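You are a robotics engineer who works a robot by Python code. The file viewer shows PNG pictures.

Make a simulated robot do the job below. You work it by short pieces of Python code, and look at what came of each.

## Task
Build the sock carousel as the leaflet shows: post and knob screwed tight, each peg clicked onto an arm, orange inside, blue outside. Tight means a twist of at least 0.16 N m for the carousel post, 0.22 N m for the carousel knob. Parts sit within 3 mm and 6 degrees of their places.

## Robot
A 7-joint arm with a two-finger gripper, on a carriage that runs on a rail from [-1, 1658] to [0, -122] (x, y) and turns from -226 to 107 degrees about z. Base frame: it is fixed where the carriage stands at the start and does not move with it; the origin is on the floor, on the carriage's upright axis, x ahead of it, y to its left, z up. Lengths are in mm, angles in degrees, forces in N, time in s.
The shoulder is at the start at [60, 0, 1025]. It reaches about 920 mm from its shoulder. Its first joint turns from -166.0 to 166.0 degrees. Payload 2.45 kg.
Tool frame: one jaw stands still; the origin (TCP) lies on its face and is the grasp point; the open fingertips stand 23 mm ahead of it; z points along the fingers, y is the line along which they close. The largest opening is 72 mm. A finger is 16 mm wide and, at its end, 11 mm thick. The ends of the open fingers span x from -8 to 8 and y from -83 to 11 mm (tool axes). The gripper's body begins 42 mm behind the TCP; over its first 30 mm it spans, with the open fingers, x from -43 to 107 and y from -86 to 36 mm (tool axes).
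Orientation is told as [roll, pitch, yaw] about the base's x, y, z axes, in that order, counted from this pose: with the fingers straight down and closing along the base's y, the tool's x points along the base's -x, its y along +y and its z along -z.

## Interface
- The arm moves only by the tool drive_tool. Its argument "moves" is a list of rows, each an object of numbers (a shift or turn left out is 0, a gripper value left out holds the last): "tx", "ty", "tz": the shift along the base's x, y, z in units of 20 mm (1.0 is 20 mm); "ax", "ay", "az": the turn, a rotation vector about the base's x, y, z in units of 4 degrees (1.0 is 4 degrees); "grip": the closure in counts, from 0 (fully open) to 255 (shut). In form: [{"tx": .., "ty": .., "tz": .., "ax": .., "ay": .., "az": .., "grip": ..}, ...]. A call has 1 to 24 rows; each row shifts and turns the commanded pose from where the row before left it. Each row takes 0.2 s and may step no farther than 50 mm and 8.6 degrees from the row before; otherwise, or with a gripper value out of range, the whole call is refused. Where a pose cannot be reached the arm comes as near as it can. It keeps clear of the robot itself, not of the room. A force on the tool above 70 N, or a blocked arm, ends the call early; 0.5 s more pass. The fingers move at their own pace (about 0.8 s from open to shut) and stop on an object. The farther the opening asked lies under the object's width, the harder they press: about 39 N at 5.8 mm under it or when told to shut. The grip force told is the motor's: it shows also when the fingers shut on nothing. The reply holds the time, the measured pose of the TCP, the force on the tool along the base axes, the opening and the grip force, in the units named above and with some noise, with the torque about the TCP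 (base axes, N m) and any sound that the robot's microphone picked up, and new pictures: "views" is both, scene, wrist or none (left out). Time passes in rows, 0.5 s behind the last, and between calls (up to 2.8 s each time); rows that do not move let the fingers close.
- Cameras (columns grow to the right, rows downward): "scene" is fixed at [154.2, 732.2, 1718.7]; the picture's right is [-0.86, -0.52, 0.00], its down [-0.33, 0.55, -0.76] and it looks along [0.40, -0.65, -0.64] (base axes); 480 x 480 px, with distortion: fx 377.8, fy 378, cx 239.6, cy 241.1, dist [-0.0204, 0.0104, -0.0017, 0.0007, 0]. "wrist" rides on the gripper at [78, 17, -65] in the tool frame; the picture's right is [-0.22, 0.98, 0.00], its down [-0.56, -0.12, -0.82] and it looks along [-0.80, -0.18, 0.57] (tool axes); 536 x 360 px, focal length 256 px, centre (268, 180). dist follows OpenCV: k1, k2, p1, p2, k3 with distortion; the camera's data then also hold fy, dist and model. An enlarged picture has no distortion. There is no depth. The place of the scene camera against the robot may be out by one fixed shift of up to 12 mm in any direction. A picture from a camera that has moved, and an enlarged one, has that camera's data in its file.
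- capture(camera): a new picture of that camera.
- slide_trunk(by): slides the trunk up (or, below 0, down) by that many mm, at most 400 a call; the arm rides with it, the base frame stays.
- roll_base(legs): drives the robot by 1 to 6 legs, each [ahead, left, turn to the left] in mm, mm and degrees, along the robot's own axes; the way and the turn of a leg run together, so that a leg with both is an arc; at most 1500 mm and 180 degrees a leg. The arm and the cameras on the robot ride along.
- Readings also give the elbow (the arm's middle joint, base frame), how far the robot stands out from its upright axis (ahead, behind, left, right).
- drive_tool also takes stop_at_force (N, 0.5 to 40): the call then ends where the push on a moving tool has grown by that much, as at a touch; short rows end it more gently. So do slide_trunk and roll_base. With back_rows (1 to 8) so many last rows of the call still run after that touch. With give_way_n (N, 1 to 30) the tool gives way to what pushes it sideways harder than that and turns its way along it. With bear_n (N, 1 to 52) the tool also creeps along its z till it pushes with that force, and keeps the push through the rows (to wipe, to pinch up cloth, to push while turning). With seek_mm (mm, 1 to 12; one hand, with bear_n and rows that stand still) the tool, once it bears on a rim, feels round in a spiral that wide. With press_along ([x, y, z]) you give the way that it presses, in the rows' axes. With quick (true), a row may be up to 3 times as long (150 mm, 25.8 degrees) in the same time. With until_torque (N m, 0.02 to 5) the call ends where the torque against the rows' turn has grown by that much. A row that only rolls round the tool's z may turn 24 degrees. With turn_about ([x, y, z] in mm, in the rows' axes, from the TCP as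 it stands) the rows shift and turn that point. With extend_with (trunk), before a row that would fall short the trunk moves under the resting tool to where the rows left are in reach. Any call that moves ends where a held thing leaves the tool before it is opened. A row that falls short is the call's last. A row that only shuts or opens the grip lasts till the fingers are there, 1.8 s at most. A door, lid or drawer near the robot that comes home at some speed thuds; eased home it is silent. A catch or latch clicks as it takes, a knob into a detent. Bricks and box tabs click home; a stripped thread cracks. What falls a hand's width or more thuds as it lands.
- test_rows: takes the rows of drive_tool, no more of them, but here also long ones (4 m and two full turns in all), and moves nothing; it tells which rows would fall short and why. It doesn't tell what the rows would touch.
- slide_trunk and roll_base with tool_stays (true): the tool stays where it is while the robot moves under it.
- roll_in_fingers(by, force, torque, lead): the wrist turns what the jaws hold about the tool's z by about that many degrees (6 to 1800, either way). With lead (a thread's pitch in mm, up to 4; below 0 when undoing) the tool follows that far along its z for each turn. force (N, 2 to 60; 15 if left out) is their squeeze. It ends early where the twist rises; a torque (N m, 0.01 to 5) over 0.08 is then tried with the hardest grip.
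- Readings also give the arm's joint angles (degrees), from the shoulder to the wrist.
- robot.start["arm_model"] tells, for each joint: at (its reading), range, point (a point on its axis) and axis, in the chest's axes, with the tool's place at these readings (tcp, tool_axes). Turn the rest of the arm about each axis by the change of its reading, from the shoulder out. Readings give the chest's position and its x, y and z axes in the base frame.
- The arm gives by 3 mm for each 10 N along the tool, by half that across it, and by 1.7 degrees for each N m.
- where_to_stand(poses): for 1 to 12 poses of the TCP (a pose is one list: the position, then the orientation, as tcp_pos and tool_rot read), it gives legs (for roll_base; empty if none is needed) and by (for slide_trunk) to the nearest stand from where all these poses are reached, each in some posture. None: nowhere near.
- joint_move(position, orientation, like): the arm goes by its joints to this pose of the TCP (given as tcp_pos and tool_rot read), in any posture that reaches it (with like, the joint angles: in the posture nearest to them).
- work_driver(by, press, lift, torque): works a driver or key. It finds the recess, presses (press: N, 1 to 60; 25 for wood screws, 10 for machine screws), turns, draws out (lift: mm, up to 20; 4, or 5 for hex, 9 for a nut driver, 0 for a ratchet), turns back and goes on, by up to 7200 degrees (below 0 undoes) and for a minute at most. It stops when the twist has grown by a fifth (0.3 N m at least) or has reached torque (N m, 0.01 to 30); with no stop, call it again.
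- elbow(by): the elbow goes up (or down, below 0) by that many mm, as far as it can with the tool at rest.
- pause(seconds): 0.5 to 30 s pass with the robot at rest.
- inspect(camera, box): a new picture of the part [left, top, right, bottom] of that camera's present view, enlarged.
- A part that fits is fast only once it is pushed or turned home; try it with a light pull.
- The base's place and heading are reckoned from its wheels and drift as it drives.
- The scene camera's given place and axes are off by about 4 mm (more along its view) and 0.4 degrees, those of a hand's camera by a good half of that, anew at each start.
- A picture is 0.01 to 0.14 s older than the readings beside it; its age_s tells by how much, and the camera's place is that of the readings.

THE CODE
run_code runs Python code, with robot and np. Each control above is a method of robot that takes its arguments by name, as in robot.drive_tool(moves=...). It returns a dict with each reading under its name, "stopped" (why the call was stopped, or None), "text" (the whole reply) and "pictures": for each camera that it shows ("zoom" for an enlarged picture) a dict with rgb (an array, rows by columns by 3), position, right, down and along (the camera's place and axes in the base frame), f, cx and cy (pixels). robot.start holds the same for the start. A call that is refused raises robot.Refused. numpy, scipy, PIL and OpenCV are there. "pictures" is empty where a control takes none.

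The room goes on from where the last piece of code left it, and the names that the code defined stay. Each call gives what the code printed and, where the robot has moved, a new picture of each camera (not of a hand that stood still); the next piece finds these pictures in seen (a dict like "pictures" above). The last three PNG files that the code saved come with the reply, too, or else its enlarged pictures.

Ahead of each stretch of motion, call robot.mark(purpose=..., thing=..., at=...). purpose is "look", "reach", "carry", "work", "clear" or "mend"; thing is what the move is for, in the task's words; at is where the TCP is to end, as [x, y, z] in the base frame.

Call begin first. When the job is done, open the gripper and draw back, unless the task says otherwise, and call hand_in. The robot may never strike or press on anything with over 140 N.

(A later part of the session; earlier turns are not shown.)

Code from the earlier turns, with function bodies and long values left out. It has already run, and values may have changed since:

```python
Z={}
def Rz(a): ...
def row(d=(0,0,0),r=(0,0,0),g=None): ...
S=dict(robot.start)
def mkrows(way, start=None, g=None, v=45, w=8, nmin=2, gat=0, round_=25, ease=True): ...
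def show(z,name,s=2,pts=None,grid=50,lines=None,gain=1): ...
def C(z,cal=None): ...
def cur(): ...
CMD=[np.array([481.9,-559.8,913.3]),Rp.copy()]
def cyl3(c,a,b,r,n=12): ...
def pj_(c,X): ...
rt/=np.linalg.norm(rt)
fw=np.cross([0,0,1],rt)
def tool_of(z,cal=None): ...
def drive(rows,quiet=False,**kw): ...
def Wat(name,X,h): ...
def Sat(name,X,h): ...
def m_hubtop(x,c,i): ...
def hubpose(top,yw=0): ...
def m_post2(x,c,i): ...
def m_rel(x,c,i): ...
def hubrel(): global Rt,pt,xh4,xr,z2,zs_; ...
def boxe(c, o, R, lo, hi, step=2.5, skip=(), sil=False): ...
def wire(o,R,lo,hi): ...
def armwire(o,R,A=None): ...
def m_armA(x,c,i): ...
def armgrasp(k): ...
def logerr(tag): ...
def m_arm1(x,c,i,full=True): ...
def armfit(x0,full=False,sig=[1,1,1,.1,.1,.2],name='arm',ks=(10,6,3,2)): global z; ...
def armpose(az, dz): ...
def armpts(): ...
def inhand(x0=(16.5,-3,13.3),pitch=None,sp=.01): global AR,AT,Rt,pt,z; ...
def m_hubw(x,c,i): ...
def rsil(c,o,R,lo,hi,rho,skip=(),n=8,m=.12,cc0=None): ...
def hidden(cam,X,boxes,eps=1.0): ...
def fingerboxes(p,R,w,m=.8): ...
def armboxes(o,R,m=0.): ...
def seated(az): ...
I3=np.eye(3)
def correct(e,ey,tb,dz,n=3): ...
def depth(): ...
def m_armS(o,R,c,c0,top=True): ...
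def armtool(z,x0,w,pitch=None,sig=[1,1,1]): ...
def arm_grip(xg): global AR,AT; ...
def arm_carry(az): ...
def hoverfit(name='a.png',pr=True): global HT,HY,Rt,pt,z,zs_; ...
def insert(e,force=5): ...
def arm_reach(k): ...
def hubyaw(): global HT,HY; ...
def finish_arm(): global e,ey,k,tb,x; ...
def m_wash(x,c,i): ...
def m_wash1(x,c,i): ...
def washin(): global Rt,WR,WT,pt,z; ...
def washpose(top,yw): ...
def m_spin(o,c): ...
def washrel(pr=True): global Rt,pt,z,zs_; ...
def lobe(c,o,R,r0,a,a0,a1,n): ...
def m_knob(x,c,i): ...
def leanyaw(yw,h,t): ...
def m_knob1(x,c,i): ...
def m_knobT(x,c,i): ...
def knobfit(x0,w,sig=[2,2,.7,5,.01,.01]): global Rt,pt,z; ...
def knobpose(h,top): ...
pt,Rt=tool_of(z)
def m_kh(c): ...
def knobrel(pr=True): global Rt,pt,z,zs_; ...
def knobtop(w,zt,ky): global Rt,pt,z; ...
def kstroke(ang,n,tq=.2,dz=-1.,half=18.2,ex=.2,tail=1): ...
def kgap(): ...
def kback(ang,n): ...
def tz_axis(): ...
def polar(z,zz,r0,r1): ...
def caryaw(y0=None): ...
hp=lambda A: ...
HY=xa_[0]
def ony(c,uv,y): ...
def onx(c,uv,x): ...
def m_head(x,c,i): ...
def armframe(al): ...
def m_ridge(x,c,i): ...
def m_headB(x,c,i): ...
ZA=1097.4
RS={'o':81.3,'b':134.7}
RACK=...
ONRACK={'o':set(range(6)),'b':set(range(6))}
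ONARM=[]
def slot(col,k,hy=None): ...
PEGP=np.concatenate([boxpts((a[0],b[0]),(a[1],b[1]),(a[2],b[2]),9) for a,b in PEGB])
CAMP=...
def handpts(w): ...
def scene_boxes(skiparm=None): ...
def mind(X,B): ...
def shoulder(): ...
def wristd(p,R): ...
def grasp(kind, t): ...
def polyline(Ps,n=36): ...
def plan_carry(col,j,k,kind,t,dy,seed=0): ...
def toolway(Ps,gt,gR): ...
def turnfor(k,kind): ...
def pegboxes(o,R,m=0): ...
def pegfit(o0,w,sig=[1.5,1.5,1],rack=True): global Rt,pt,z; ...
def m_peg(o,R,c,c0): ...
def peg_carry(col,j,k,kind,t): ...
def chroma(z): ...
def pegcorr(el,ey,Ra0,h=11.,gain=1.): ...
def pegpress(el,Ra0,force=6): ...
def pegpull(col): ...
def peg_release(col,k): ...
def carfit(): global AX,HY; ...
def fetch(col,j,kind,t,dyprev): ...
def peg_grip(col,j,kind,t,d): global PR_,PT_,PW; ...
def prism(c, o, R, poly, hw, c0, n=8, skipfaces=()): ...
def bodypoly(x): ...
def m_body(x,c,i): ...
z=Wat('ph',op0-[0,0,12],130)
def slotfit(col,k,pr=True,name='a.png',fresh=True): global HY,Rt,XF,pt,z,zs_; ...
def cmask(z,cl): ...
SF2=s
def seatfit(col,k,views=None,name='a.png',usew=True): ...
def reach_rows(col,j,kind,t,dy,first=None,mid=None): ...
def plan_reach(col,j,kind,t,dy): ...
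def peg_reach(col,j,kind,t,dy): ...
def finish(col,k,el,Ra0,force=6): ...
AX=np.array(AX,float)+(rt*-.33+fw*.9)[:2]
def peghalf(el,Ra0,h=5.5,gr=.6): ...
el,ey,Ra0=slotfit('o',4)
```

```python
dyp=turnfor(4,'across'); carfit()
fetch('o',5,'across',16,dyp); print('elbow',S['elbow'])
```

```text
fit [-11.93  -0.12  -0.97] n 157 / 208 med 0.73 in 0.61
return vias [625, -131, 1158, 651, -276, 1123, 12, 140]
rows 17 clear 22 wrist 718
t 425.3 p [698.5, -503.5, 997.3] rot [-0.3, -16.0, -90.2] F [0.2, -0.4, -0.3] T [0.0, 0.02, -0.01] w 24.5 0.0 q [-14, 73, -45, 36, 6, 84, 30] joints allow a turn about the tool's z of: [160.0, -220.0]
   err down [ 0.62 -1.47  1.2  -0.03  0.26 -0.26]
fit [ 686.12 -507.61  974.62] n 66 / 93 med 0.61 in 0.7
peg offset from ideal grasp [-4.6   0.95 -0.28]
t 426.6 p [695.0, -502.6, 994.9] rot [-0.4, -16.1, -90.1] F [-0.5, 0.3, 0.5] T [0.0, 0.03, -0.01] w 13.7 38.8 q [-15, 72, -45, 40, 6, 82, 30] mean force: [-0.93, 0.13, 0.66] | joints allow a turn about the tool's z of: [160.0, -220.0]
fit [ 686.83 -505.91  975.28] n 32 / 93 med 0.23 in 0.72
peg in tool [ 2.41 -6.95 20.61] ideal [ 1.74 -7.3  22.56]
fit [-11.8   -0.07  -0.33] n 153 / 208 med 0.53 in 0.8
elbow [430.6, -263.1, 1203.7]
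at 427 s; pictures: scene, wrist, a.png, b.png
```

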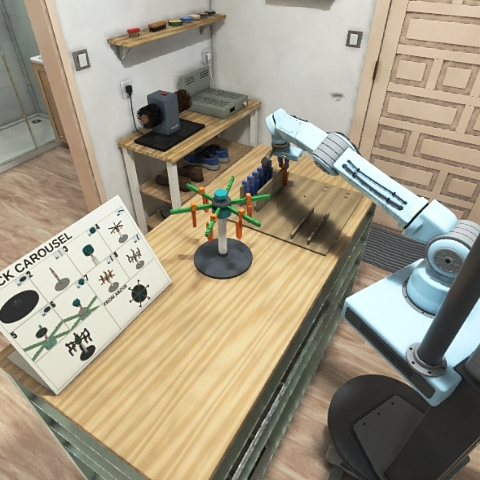

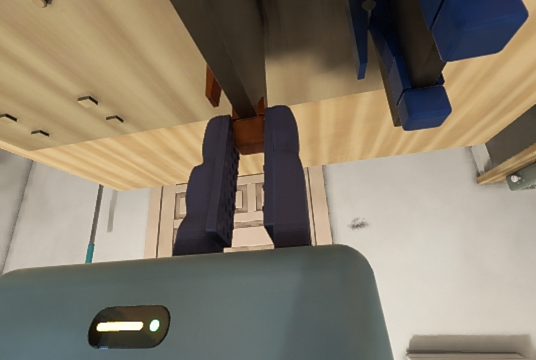

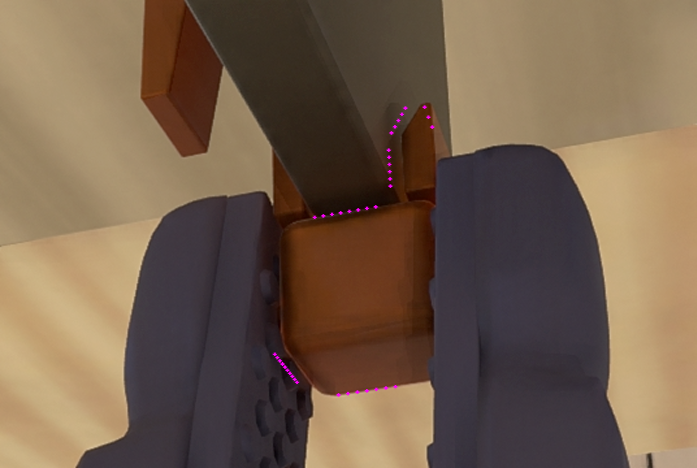

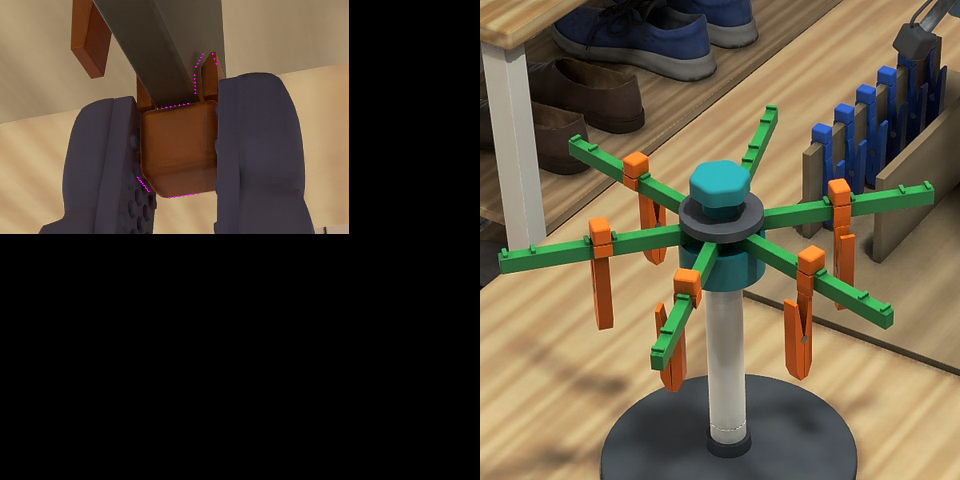

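```python
def armsfit(name='a.png',pr=True,x0=None):
    zz=Sat('cy',[AX[0],AX[1],1080],55); p,R=cur(); fb=fingerboxes(p,R,S['grip_width'],3)+sum([pegboxes(*slot(c_,k),2) for c_,k in ONARM],[]); MK={}
    oa=np.r_[AX,ZA]; fb+=[(oa,Rz(a),[-27,-11,-38],[27,11,8]) for a in (0,45,90,135)]+[(oa,Rz(a),[-19,-19,8],[19,19,34]) for a in (0,45)]
    def m(x,c,i):
        L=[]; sh=rt*x[6]+fw*x[7]
        for k in range(6):
            o,R0_=armframe(HY+60*k); Ra=Rz(x[k])@R0_; o=o+(R0_-Ra)@[15,0,0]; cc=R0_.T@(c['position']-oa)
            L+=rsil(c,o+sh,Ra,[42,-4,-11.9],[147.7,4,0],.7,skip=range(4,12),n=30,m=.03,cc0=cc)+rsil(c,o+sh,Ra,[32,-4,-11.9],[147.7,4,0],.7,n=8,m=.15,cc0=cc,skip=(0,1,2,3,4,6,8,10))
        return L+cyl3(c,np.r_[AX,1000]+sh,np.r_[AX,1035]+sh,13,8)
    def mask(c,i,U,X): MK[0]=~hidden(c['position'],X,fb); return MK[0]
    x=efit2(m,[0]*8,[chroma(zz)],sig=[2]*6+[.5,.5],ks=(10,6,3,2),mask=mask,pr=pr)
    show(zz,name,2.2,pts=pj_(C(zz),np.concatenate(m(x,C(zz),0))[MK[0]]),grid=0)
    print('arm yaw',HY+x[:6],'tangential at r=81',np.radians(x[:6]-np.median(x[:6]))*66); return x
x=armsfit()
def pegfit(o0,w,sig=[1.5,1.5,1],rack=True,col=None):
    global z,pt,Rt
    z=Wat('peg',o0,70); pt,Rt=tool_of(z); c0=C(z)['position']-o0; fb=fingerboxes(pt,Rt,w,1.5)[:5]; MK={}; ST={}
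    rb=[(o0,I3,[-4.5,-60,-90],[4.5,25,.5])] if rack else []
    def m(x,c,i): ST[0]=np.array(x); return m_peg(np.array(x),I3,c,c0)
    def mask(c,i,U,X): MK[0]=~(hidden(c['position'],X,fb,eps=0)|hidden(c['position'],X,[(ST[0],*b[1:]) for b in rb]+pegboxes(ST[0],I3,-.8)[:3],eps=1.5)); return MK[0]
    x=efit2(m,o0,[chroma(z)],sig=sig,ks=(22,14,8,4,2.5),mask=mask,minedge=5)
    show(z,'c.png',1.3,pts=pj_(C(z),np.concatenate(m(x,C(z),0))[MK[0]]),gain=1.3,grid=0); return x
for _ in range(2): x=pegfit(RACK['o'][5]+[1.5,1,1],15); print(Rt.T@(x-pt))
```

```text
fit [ 0.32 -0.15 -0.05 -0.24 -1.85  0.34  0.12  0.08] n 371 / 472 med 0.44 in 0.95
arm yaw [-11.48 -11.95 -11.85 -12.04 -13.65 -11.46] tangential at r=81 [ 0.48 -0.06  0.06 -0.16 -2.02  0.51]
fit [ 687.69 -507.29  974.59] n 43 / 93 med 0.3 in 0.84
[ 1.28 -6.09 21.65]
fit [ 687.68 -507.28  974.59] n 43 / 93 med 0.3 in 0.84
[ 1.29 -6.09 21.65]
at 427 s; pictures: a.png, c.png
```

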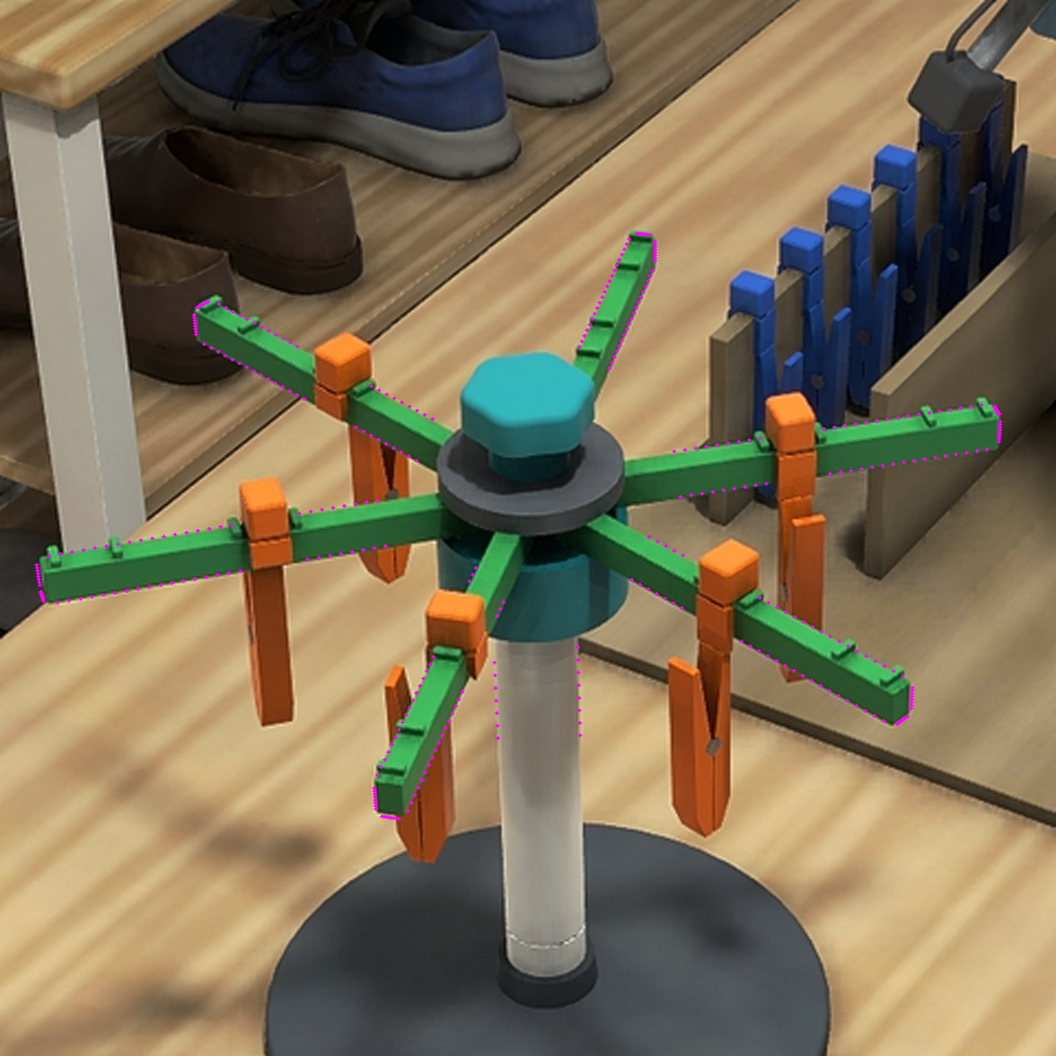

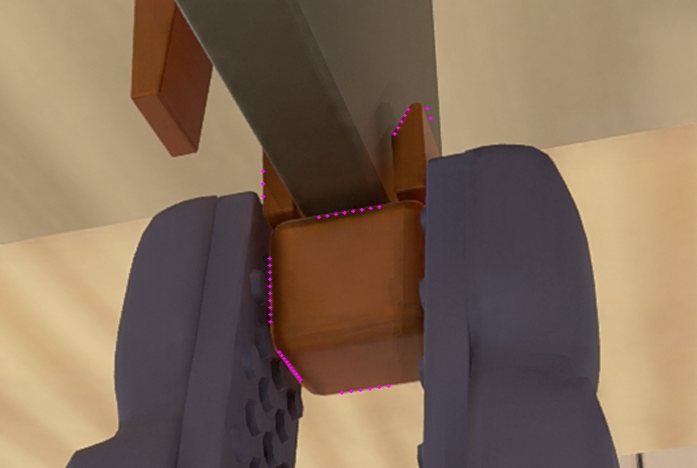

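```python
PT_=Rt.T@(x-pt); DY=np.array([.3,-.15,-.05,-.24,-1.85,.34])
s=SF2.replace("oa=oa0+Ra0@[x[0]+rs,x[1],x[2]]-Ra@[rs,0,0]-d*(1-i)","oa=oa0+Ra0@[x[0]+15,x[1],x[2]]-Ra@[15,0,0]-d*(1-i)").replace("sig=[.3,1.5,.3,.5,.4,.3,.4,1,1,1,.6,.4]","sig=[.3,.3,.3,.8,.4,.3,.4,1.2,1.2,1.2,.6,.4]; x00=np.zeros(12); x00[3]=DY[k]").replace("efit2(m,[0]*12","efit2(m,x00")
SF3=s; exec(s)
def carfit():
    global HY,DY
    x=armsfit(name='d.png',pr=False); md=np.median(x[:6]); HY+=md; DY=x[:6]-md; return Z['cy'],x
peg_carry('o',5,5,'across',16); el,ey,Ra0=slotfit('o',5)
```

```text
o 5 -> 5 across 16 turn 18 len 405 clear 17 wrist 708 vias [669, -274, 1112, 670, -249, 1116, 672, -138, 1128]
rows 19 clear 22 wrist 710
t 430.6 p [691.7, -97.7, 1133.2] rot [-0.2, -16.4, -71.8] F [-0.6, -0.5, -0.2] T [0.0, 0.02, -0.02] w 13.7 38.3 q [-59, 52, -49, 64, -2, 85, 38] joints allow a turn about the tool's z of: [200.0, -240.0]
   err hover [ 1.08 -1.65  0.58 -0.29  0.13  0.01]
fit [-0.07 -0.17 -0.05  0.03 -0.09 -0.08  0.18 -0.07 -1.32 -0.32  0.04  0.18] n 154 / 634 med 0.62 in 0.9
peg-slot radial/tang/up [ 3.44 -2.   14.2 ] yaw err -0.07 tilt [-0.39 -0.2 ]
at 431 s; pictures: scene, wrist, a.png
```

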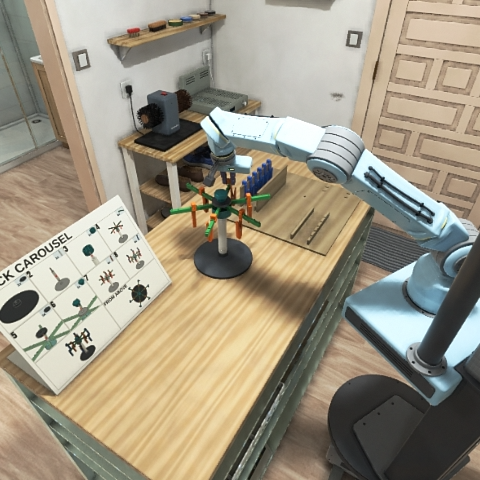

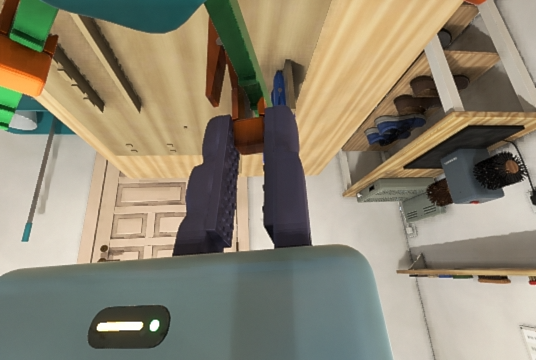

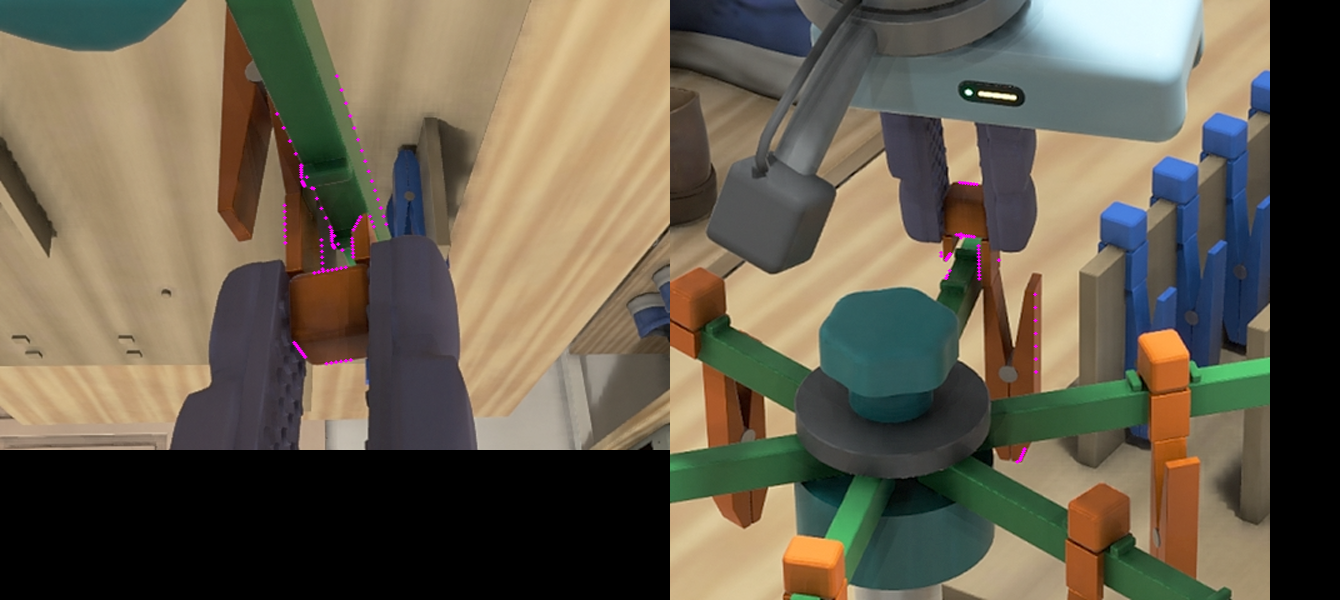

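```python
r=pegcorr(el*[.7,1,1],ey,Ra0); logerr('corr'); print(r.get('heard'),S['force'])
el,ey,Ra0=slotfit('o',5)
```

```text
err corr [ 0.47 -0.67  0.27 -0.27  0.09  0.1 ]
None [-0.9, -0.1, -0.4]
fit [-0.09 -0.09 -0.05 -0.14 -0.07  0.01  0.15  0.15 -1.02 -0.62 -0.04 -0.04] n 100 / 634 med 0.36 in 0.87
peg-slot radial/tang/up [-0.31 -0.03 10.41] yaw err 0.25 tilt [-0.13 -0.26]
at 432 s; pictures: scene, wrist, a.png
```

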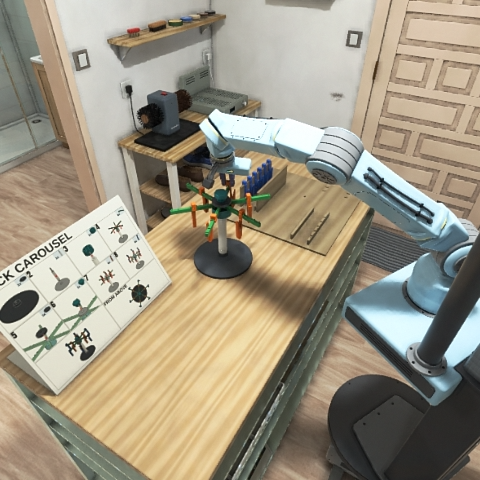

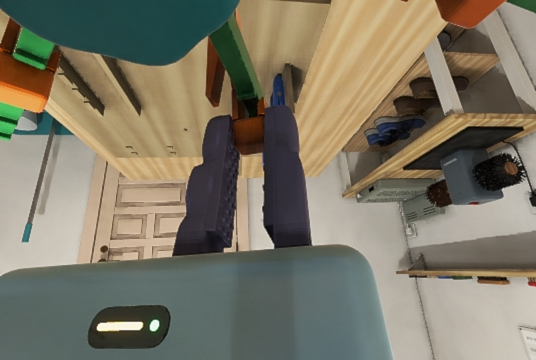

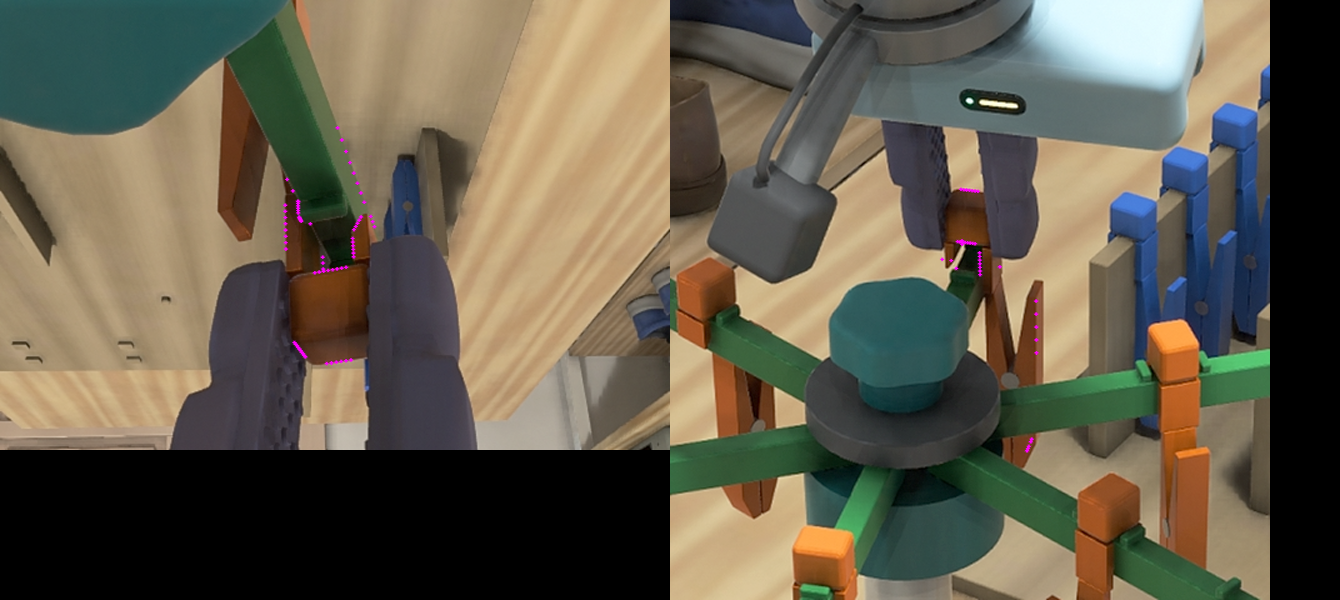

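```python
p,R=cur(); print(CAMP.min(0),CAMP.max(0),len(CAMP))
for dz in (0,-10.4,-13):
    X=CAMP@R.T+p+[0,0,dz]; rr=np.hypot(X[:,0]-AX[0],X[:,1]-AX[1]); d=np.hypot(np.maximum(0,rr-20),np.maximum(0,X[:,2]-1131)); print(dz,d.min().round(1),X[d.argmin()],X[:,2].min().round(1), round(mind(X,scene_boxes()),1))
zz=Sat('cam',p+R@[85,17,-65],25); X=CAMP@R.T+p; show(zz,'a.png',2,pts=pj_(C(zz),X));
```

```text
[ 55.   2. -92.] [108.  38. -54.] 21
0 26.6 [ 662.97   -0.95 1157.26] 1157.2 26.3
-10.4 16.4 [ 662.97   -0.95 1146.86] 1146.8 15.9
-13 13.9 [ 662.97   -0.95 1144.26] 1144.2 13.3
at 432 s; pictures: a.png
```

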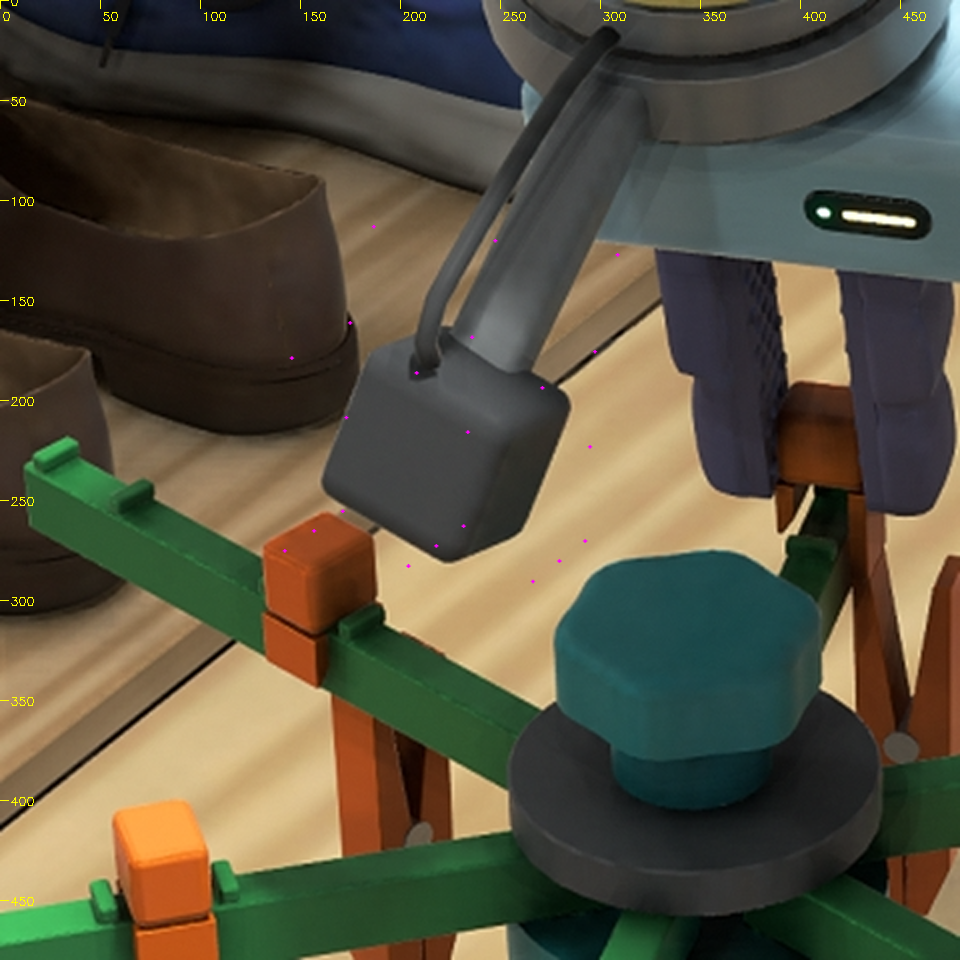

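```python
finish('o',5,el*[.3,.5,1],Ra0)
```

```text
t 434.2 p [691.2, -95.0, 1120.1] rot [0.0, -16.1, -71.8] F [0.5, 0.2, 2.6] T [0.13, 0.0, -0.02] w 13.7 38.4 q [-59, 52, -48, 65, -1, 83, 39] joints allow a turn about the tool's z of: [200.0, -240.0] | heard: snap | stopped in row 11: the force on the tool changed by as much as was asked; the commanded pose now lies on the row's line, as far along as the tool got
left 0.6 heard snap
fit [-0.   -0.07  0.02 -0.15 -0.05  0.02  0.11  0.15 -0.12 -0.48 -0.    0.06] n 47 / 634 med 0.39 in 0.94
peg-slot radial/tang/up [-1.27  0.25  0.67] yaw err 0.19 tilt [-0.06 -0.01]
t 435.3 p [691.3, -95.0, 1120.2] rot [-0.2, -16.0, -71.8] F [-0.4, 0.6, -0.1] T [0.06, -0.02, 0.02] w 13.7 38.7 q [-59, 52, -48, 65, -1, 83, 39] joints allow a turn about the tool's z of: [200.0, -240.0] | stopped in row 3: the force on the tool changed by as much as was asked; the commanded pose now lies on the row's line, as far along as the tool got
holds True
o 5 peg on arm: radial 0.25 up -0.02 tang 0.08 swing 0.30 tilt 0.18 arm [-0.16 -1.07 -0.12 -0.45]
at 437 s; pictures: scene, wrist, a.png, b.png
```

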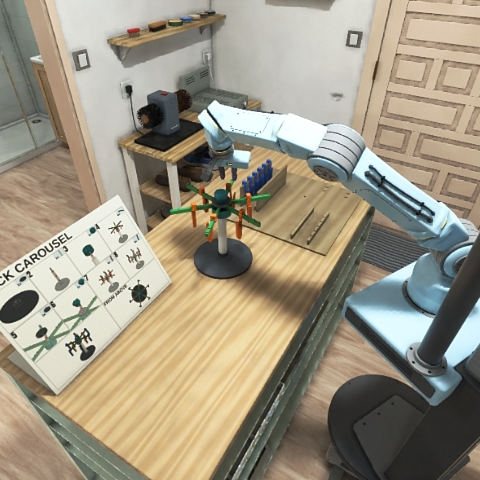

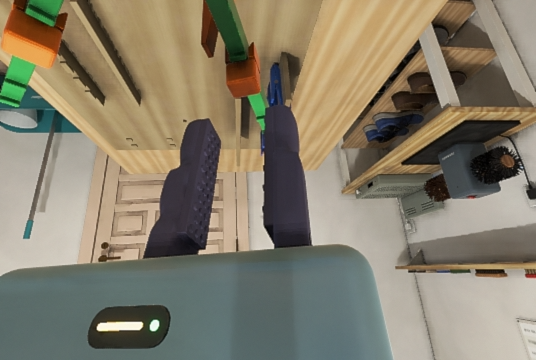

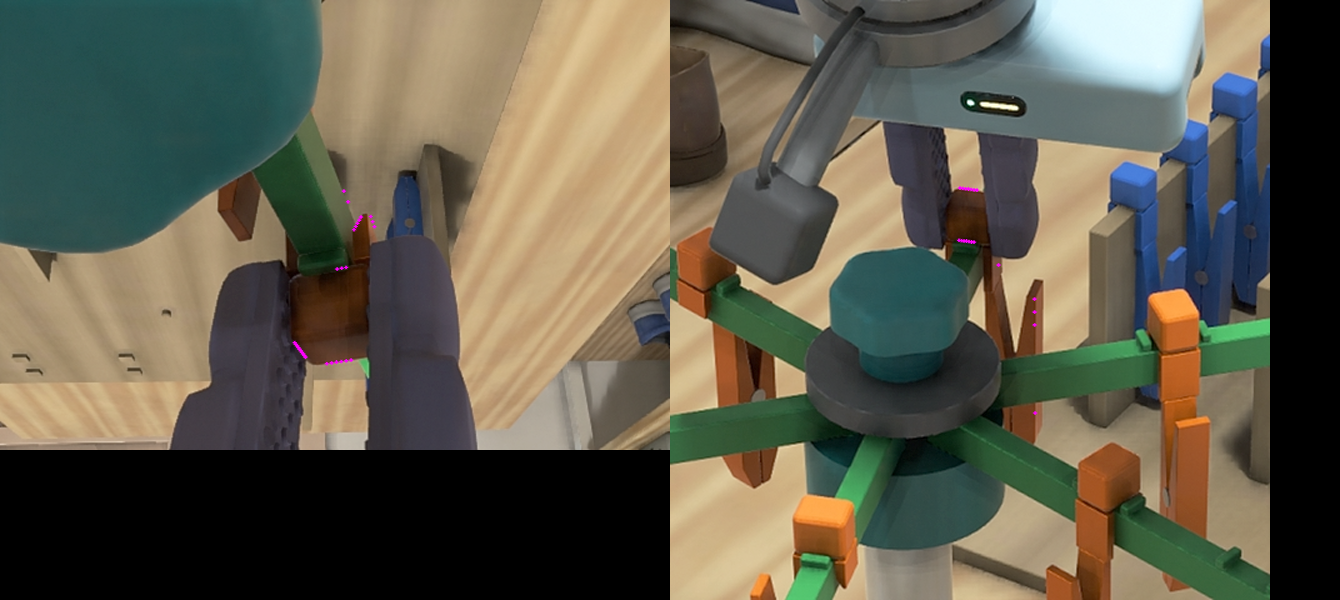

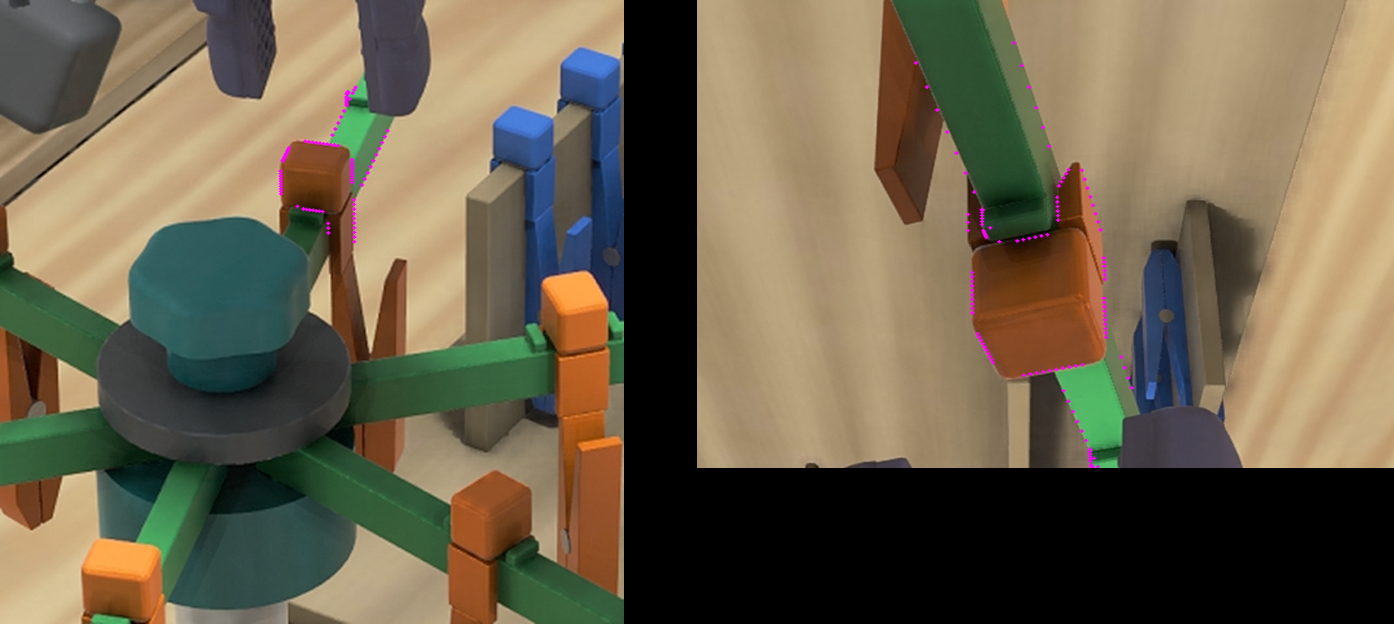

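```python
def chk(j,k,kind,t):
    gt,gR,w=grasp(kind,t); o0=RACK['b'][j]; dy=turnfor(k,kind); o1,R1=slot('b',k); Rz_=Rz(dy)
    keep=set(ONRACK['b']); ONRACK['b']=set(range(j+1,6)); B=scene_boxes(); ONRACK['b']=keep
    X=handpts(w+10)@gR.T+o0+gt+gR[:,1]*5; c0=mind(X,B)
    X=handpts(w+9)@(Rz_@gR).T+o1+Rz_@gt+[0,0,-1.5]; c1=mind(X,[b for n,b in enumerate(B) if n!=5+k]); c2=mind(X,[B[5+k]])
    print(j,'->',k,kind,t,'turn',round(dy),'pick wrist',round(wristd(o0+gt+gR[:,1]*5,gR)),round(wristd(o0+gt+gR[:,1]*5+[0,0,27],gR)),'clear',round(c0,1),'| seat wrist',round(wristd(o1+Rz_@gt,Rz_@gR)),'hover',round(wristd(o1+Rz_@gt+[0,0,25],Rz_@gR)),'clear',round(c1,1),'own arm',round(c2,1))
for a in [(0,0,'across',18),(0,0,'across',20),(1,1,'across',18),(1,1,'across',20),(1,1,'across',22),(1,1,'top',12),(0,1,'across',16),(1,0,'across',21),(2,2,'top',14),(2,2,'across',22),(2,2,'across',25),(3,3,'top',18),(4,4,'top',23),(5,5,'top',28),(5,5,'top',25),(5,3,'top',26),(3,5,'top',18)]: chk(*a)
```

```text
0 -> 0 across 18 turn 78 pick wrist 725 728 clear 8.3 | seat wrist 717 hover 724 clear 13.2 own arm 3.3
0 -> 0 across 20 turn 78 pick wrist 724 727 clear 8.3 | seat wrist 710 hover 717 clear 9.5 own arm 3.3
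1 -> 1 across 18 turn 138 pick wrist 732 734 clear 8.3 | seat wrist 703 hover 710 clear 15.6 own arm 3.3
1 -> 1 across 20 turn 138 pick wrist 730 733 clear 8.3 | seat wrist 697 hover 704 clear 11.8 own arm 3.3
1 -> 1 across 22 turn 138 pick wrist 729 731 clear 8.3 | seat wrist 691 hover 698 clear 7.6 own arm 3.3
1 -> 1 top 12 turn 138 pick wrist 698 702 clear 5.8 | seat wrist 786 hover 793 clear 20.5 own arm 1.5
0 -> 1 across 16 turn 138 pick wrist 726 729 clear 8.3 | seat wrist 709 hover 716 clear 19.1 own arm 3.3
1 -> 0 across 21 turn 78 pick wrist 729 732 clear 8.3 | seat wrist 707 hover 714 clear 7.8 own arm 3.3
2 -> 2 top 14 turn 198 pick wrist 704 708 clear 5.7 | seat wrist 698 hover 706 clear 20.6 own arm 1.7
2 -> 2 across 22 turn 198 pick wrist 737 739 clear 8.3 | seat wrist 636 hover 644 clear 6.8 own arm 3.3
2 -> 2 across 25 turn 198 pick wrist 734 737 clear 8.3 | seat wrist 636 hover 643 clear 1.4 own arm 3.3
3 -> 3 top 18 turn 258 pick wrist 706 709 clear 5.6 | seat wrist 564 hover 573 clear 20.8 own arm 2.3
4 -> 4 top 23 turn -42 pick wrist 708 711 clear 5.5 | seat wrist 498 hover 508 clear 21.1 own arm 2.9
5 -> 5 top 28 turn 18 pick wrist 712 714 clear 5.3 | seat wrist 591 hover 599 clear 21.2 own arm 3.1
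5 -> 5 top 25 turn 18 pick wrist 720 723 clear 5.4 | seat wrist 601 hover 609 clear 21.2 own arm 3.2
5 -> 3 top 26 turn 258 pick wrist 718 720 clear 5.4 | seat wrist 575 hover 584 clear 21.2 own arm 3.2
3 -> 5 top 18 turn 18 pick wrist 706 709 clear 5.6 | seat wrist 624 hover 632 clear 20.8 own arm 2.3
at 437 s; pictures: none, as the robot has not moved
```

```python
def fetch(col,j,kind,t,dyprev):
    d=peg_reach(col,j,kind,t,dyprev); gR=grasp(kind,t)[1]; dt=gR.T@d
    assert abs(dt[0])<3 and -8.5<dt[1]<-1 and abs(dt[2])<3,dt
    peg_grip(col,j,kind,t,d); carfit()
fetch('b',0,'across',19,turnfor(5,'across'))
```

```text
return vias [701, -122, 1160, 714, -159, 1149, 9, 79]
rows 13 clear 25 wrist 727
t 439.7 p [767.7, -309.2, 996.4] rot [-0.1, -19.3, -90.1] F [-0.4, -1.0, -0.2] T [-0.01, 0.01, 0.01] w 24.8 0.2 q [-30, 76, -46, 30, -1, 92, 46] joints allow a turn about the tool's z of: [140.0, -230.0]
   err down [-0.47  2.07  0.49 -0.27  0.05 -0.08]
fit [ 756.12 -317.01  973.97] n 56 / 93 med 0.4 in 0.93
peg offset from ideal grasp [-3.5  -2.18 -0.21]
t 441.2 p [763.5, -312.7, 995.3] rot [-0.1, -19.3, -90.2] F [0.6, -0.5, 0.1] T [-0.05, 0.02, 0.01] w 13.5 38.7 q [-30, 75, -46, 34, 0, 89, 46] mean force: [-0.17, -0.19, -0.17] | joints allow a turn about the tool's z of: [140.0, -230.0]
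fit [ 756.58 -317.9   973.76] n 42 / 93 med 0.68 in 0.83
peg in tool [ 2.11 -6.37 21.64] ideal [ 2.05 -7.3  22.46]
arm yaw [-11.55 -11.92 -11.75 -11.94 -13.49 -12.49] tangential at r=81 [ 0.44  0.02  0.21 -0.02 -1.8  -0.65]
at 441 s; pictures: scene, wrist, c.png, d.png
```

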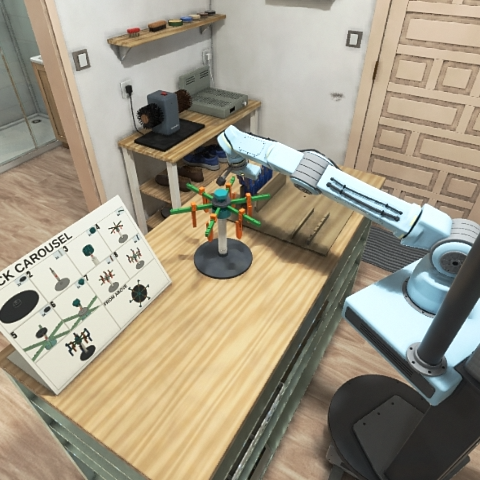

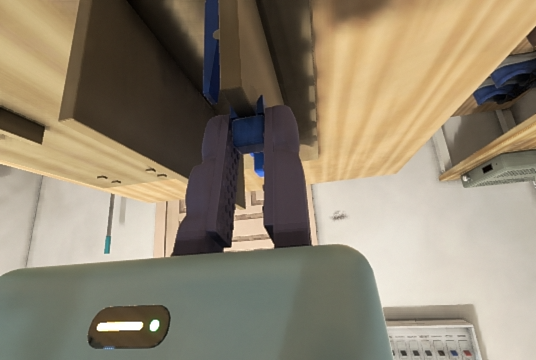

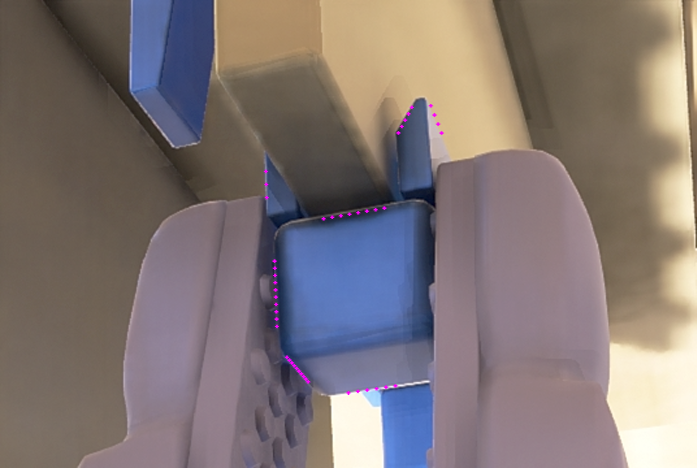

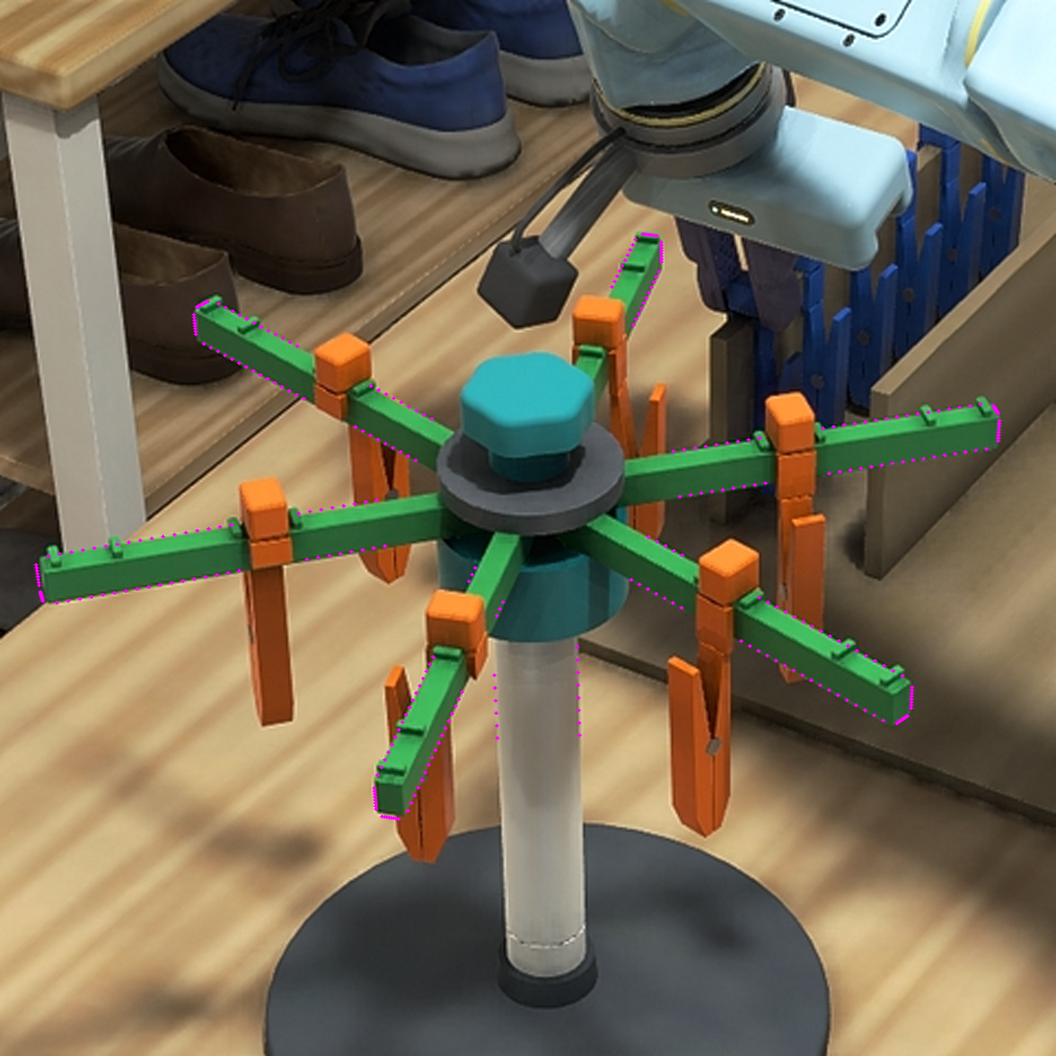

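```python
def slot(col,k,hy=None):
    al=(HY if hy is None else hy)+60*k; return np.array([AX[0],AX[1],ZA])+Rz(al)@[15,0,0]+Rz(al+DY[k])@[RS[col]-15,0,0],Rz(al+90+DY[k])
def peg_carry(col,j,k,kind,t,dy=None,minclear=9):
    dy=turnfor(k,kind) if dy is None else dy; ONRACK[col].add(j); Ps=plan_carry(col,j,k,kind,t,dy); ONRACK[col].discard(j)
    gR=PR_.T; gt=-gR@PT_; o1,R1=slot(col,k); u=R1[:,0]
    Ps[-2]=np.r_[o1-u*14+[0,0,29],dy]; Ps[-1]=np.r_[o1-u*6+[0,0,21],dy]
    way=toolway(Ps,gt,gR); F=np.array(S.get('mean force',[0,0,0])); ease=np.r_[F[:2]*.15,0]
    p0=CMD[0]+ease; sh=p0-way[0][0]; rows=[row(ease+[0,0,2.5]),row([0,0,6])]; st=[p0+[0,0,8.5],CMD[1]]
    way=[(p+sh*(1 if i==0 else .5 if i==1 else 0),R) for i,(p,R) in enumerate(way[1:])]
    big=abs(dy)>100; r2,ps=mkrows(way,start=st,round_=10,w=15 if big else 8.3,v=48)
    rows+=r2+[row(u*2.2+[0,0,-3.6]),row(u*1.2+[0,0,-2.2]),row(u*.6+[0,0,-1.2]),row()]
    HP=np.r_[PEGP@PR_.T+PT_,handpts(PW)]; B=scene_boxes(); cl=[round(mind(HP@R.T+p,B)) for p,R in ps]; wd=max(wristd(p,R) for p,R in ps); print('rows',len(rows),'clear',cl,'wrist',round(wd))
    assert min(cl[3:-2])>=minclear and wd<730
    tx=robot.test_rows(moves=rows[:24])['text']; assert 'every row' in tx,tx
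    robot.mark(purpose='carry',thing=('orange' if col=='o' else 'blue')+' peg',at=(o1+Rz(dy)@gt).tolist())
    if len(rows)>24:
        n=len(rows)-24; r=drive(rows[:max(n,3)],quiet=True); rows=rows[max(n,3):]
    r=drive(rows,**(dict(quick=True) if big else {})); logerr('hover')
peg_carry('b',0,0,'across',19); el,ey,Ra0=slotfit('b',0)
```

```text
b 0 -> 0 across 19 turn 78 len 264 clear 28 wrist 717 vias [752, -233, 1093, 772, -150, 1111, 783, -100, 1123]
rows 20 clear [4, 17, 30, 30, 28, 32, 35, 34, 36, 33, 32, 34, 13, 2] wrist 718
t 445.3 p [790.4, -45.8, 1133.0] rot [-0.1, -19.7, -12.2] F [0.6, -0.1, 0.5] T [-0.02, 0.03, -0.01] w 13.5 38.8 q [-45, 58, -26, 39, -6, 79, -8] joints allow a turn about the tool's z of: [200.0, -180.0]
   err hover [-0.19  0.6   0.41 -0.12 -0.36 -0.26]
fit [-0.1  -0.01 -0.13  0.49 -0.13  0.08  0.18 -0.01 -0.21  0.13 -0.    0.27] n 255 / 642 med 0.49 in 0.93
peg-slot radial/tang/up [ 0.14 -1.83 14.58] yaw err -0.84 tilt [-0.3  -0.38]
at 445 s; pictures: scene, wrist, a.png
```

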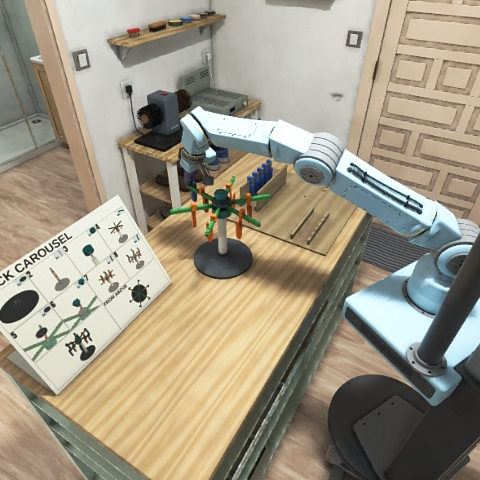

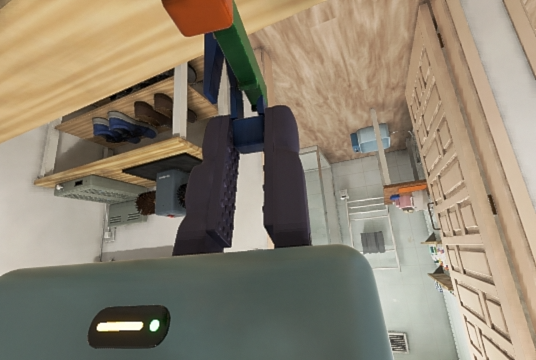

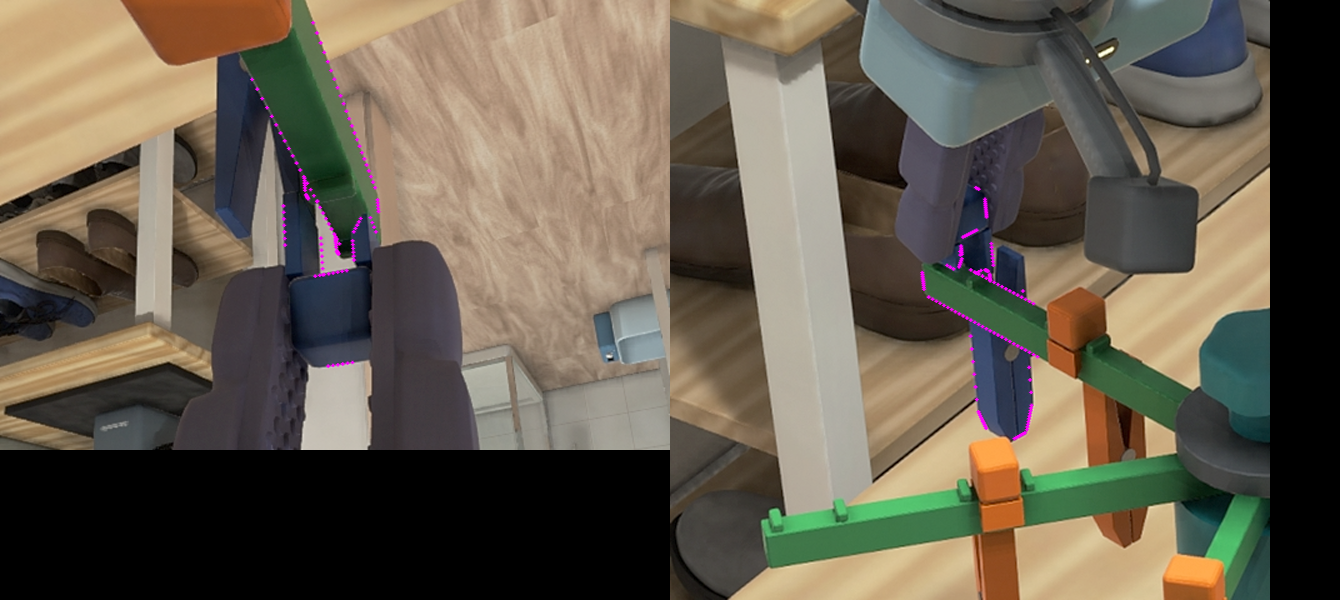

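```python
r=pegcorr(el*[.7,1,1],ey,Ra0); logerr('corr'); print(r.get('heard'),S['force'])
el,ey,Ra0=slotfit('b',0)
```

```text
err corr [-0.69  1.83  0.21  0.02 -0.39 -0.04]
None [1.0, -0.1, -0.1]
fit [-0.09  0.08 -0.05  0.56 -0.08 -0.01  0.11  0.44 -1.39 -0.26  0.02  0.2 ] n 211 / 642 med 0.47 in 0.89
peg-slot radial/tang/up [ 0.02 -0.44 10.37] yaw err 0.19 tilt [-0.09 -0.35]
at 446 s; pictures: scene, wrist, a.png
```

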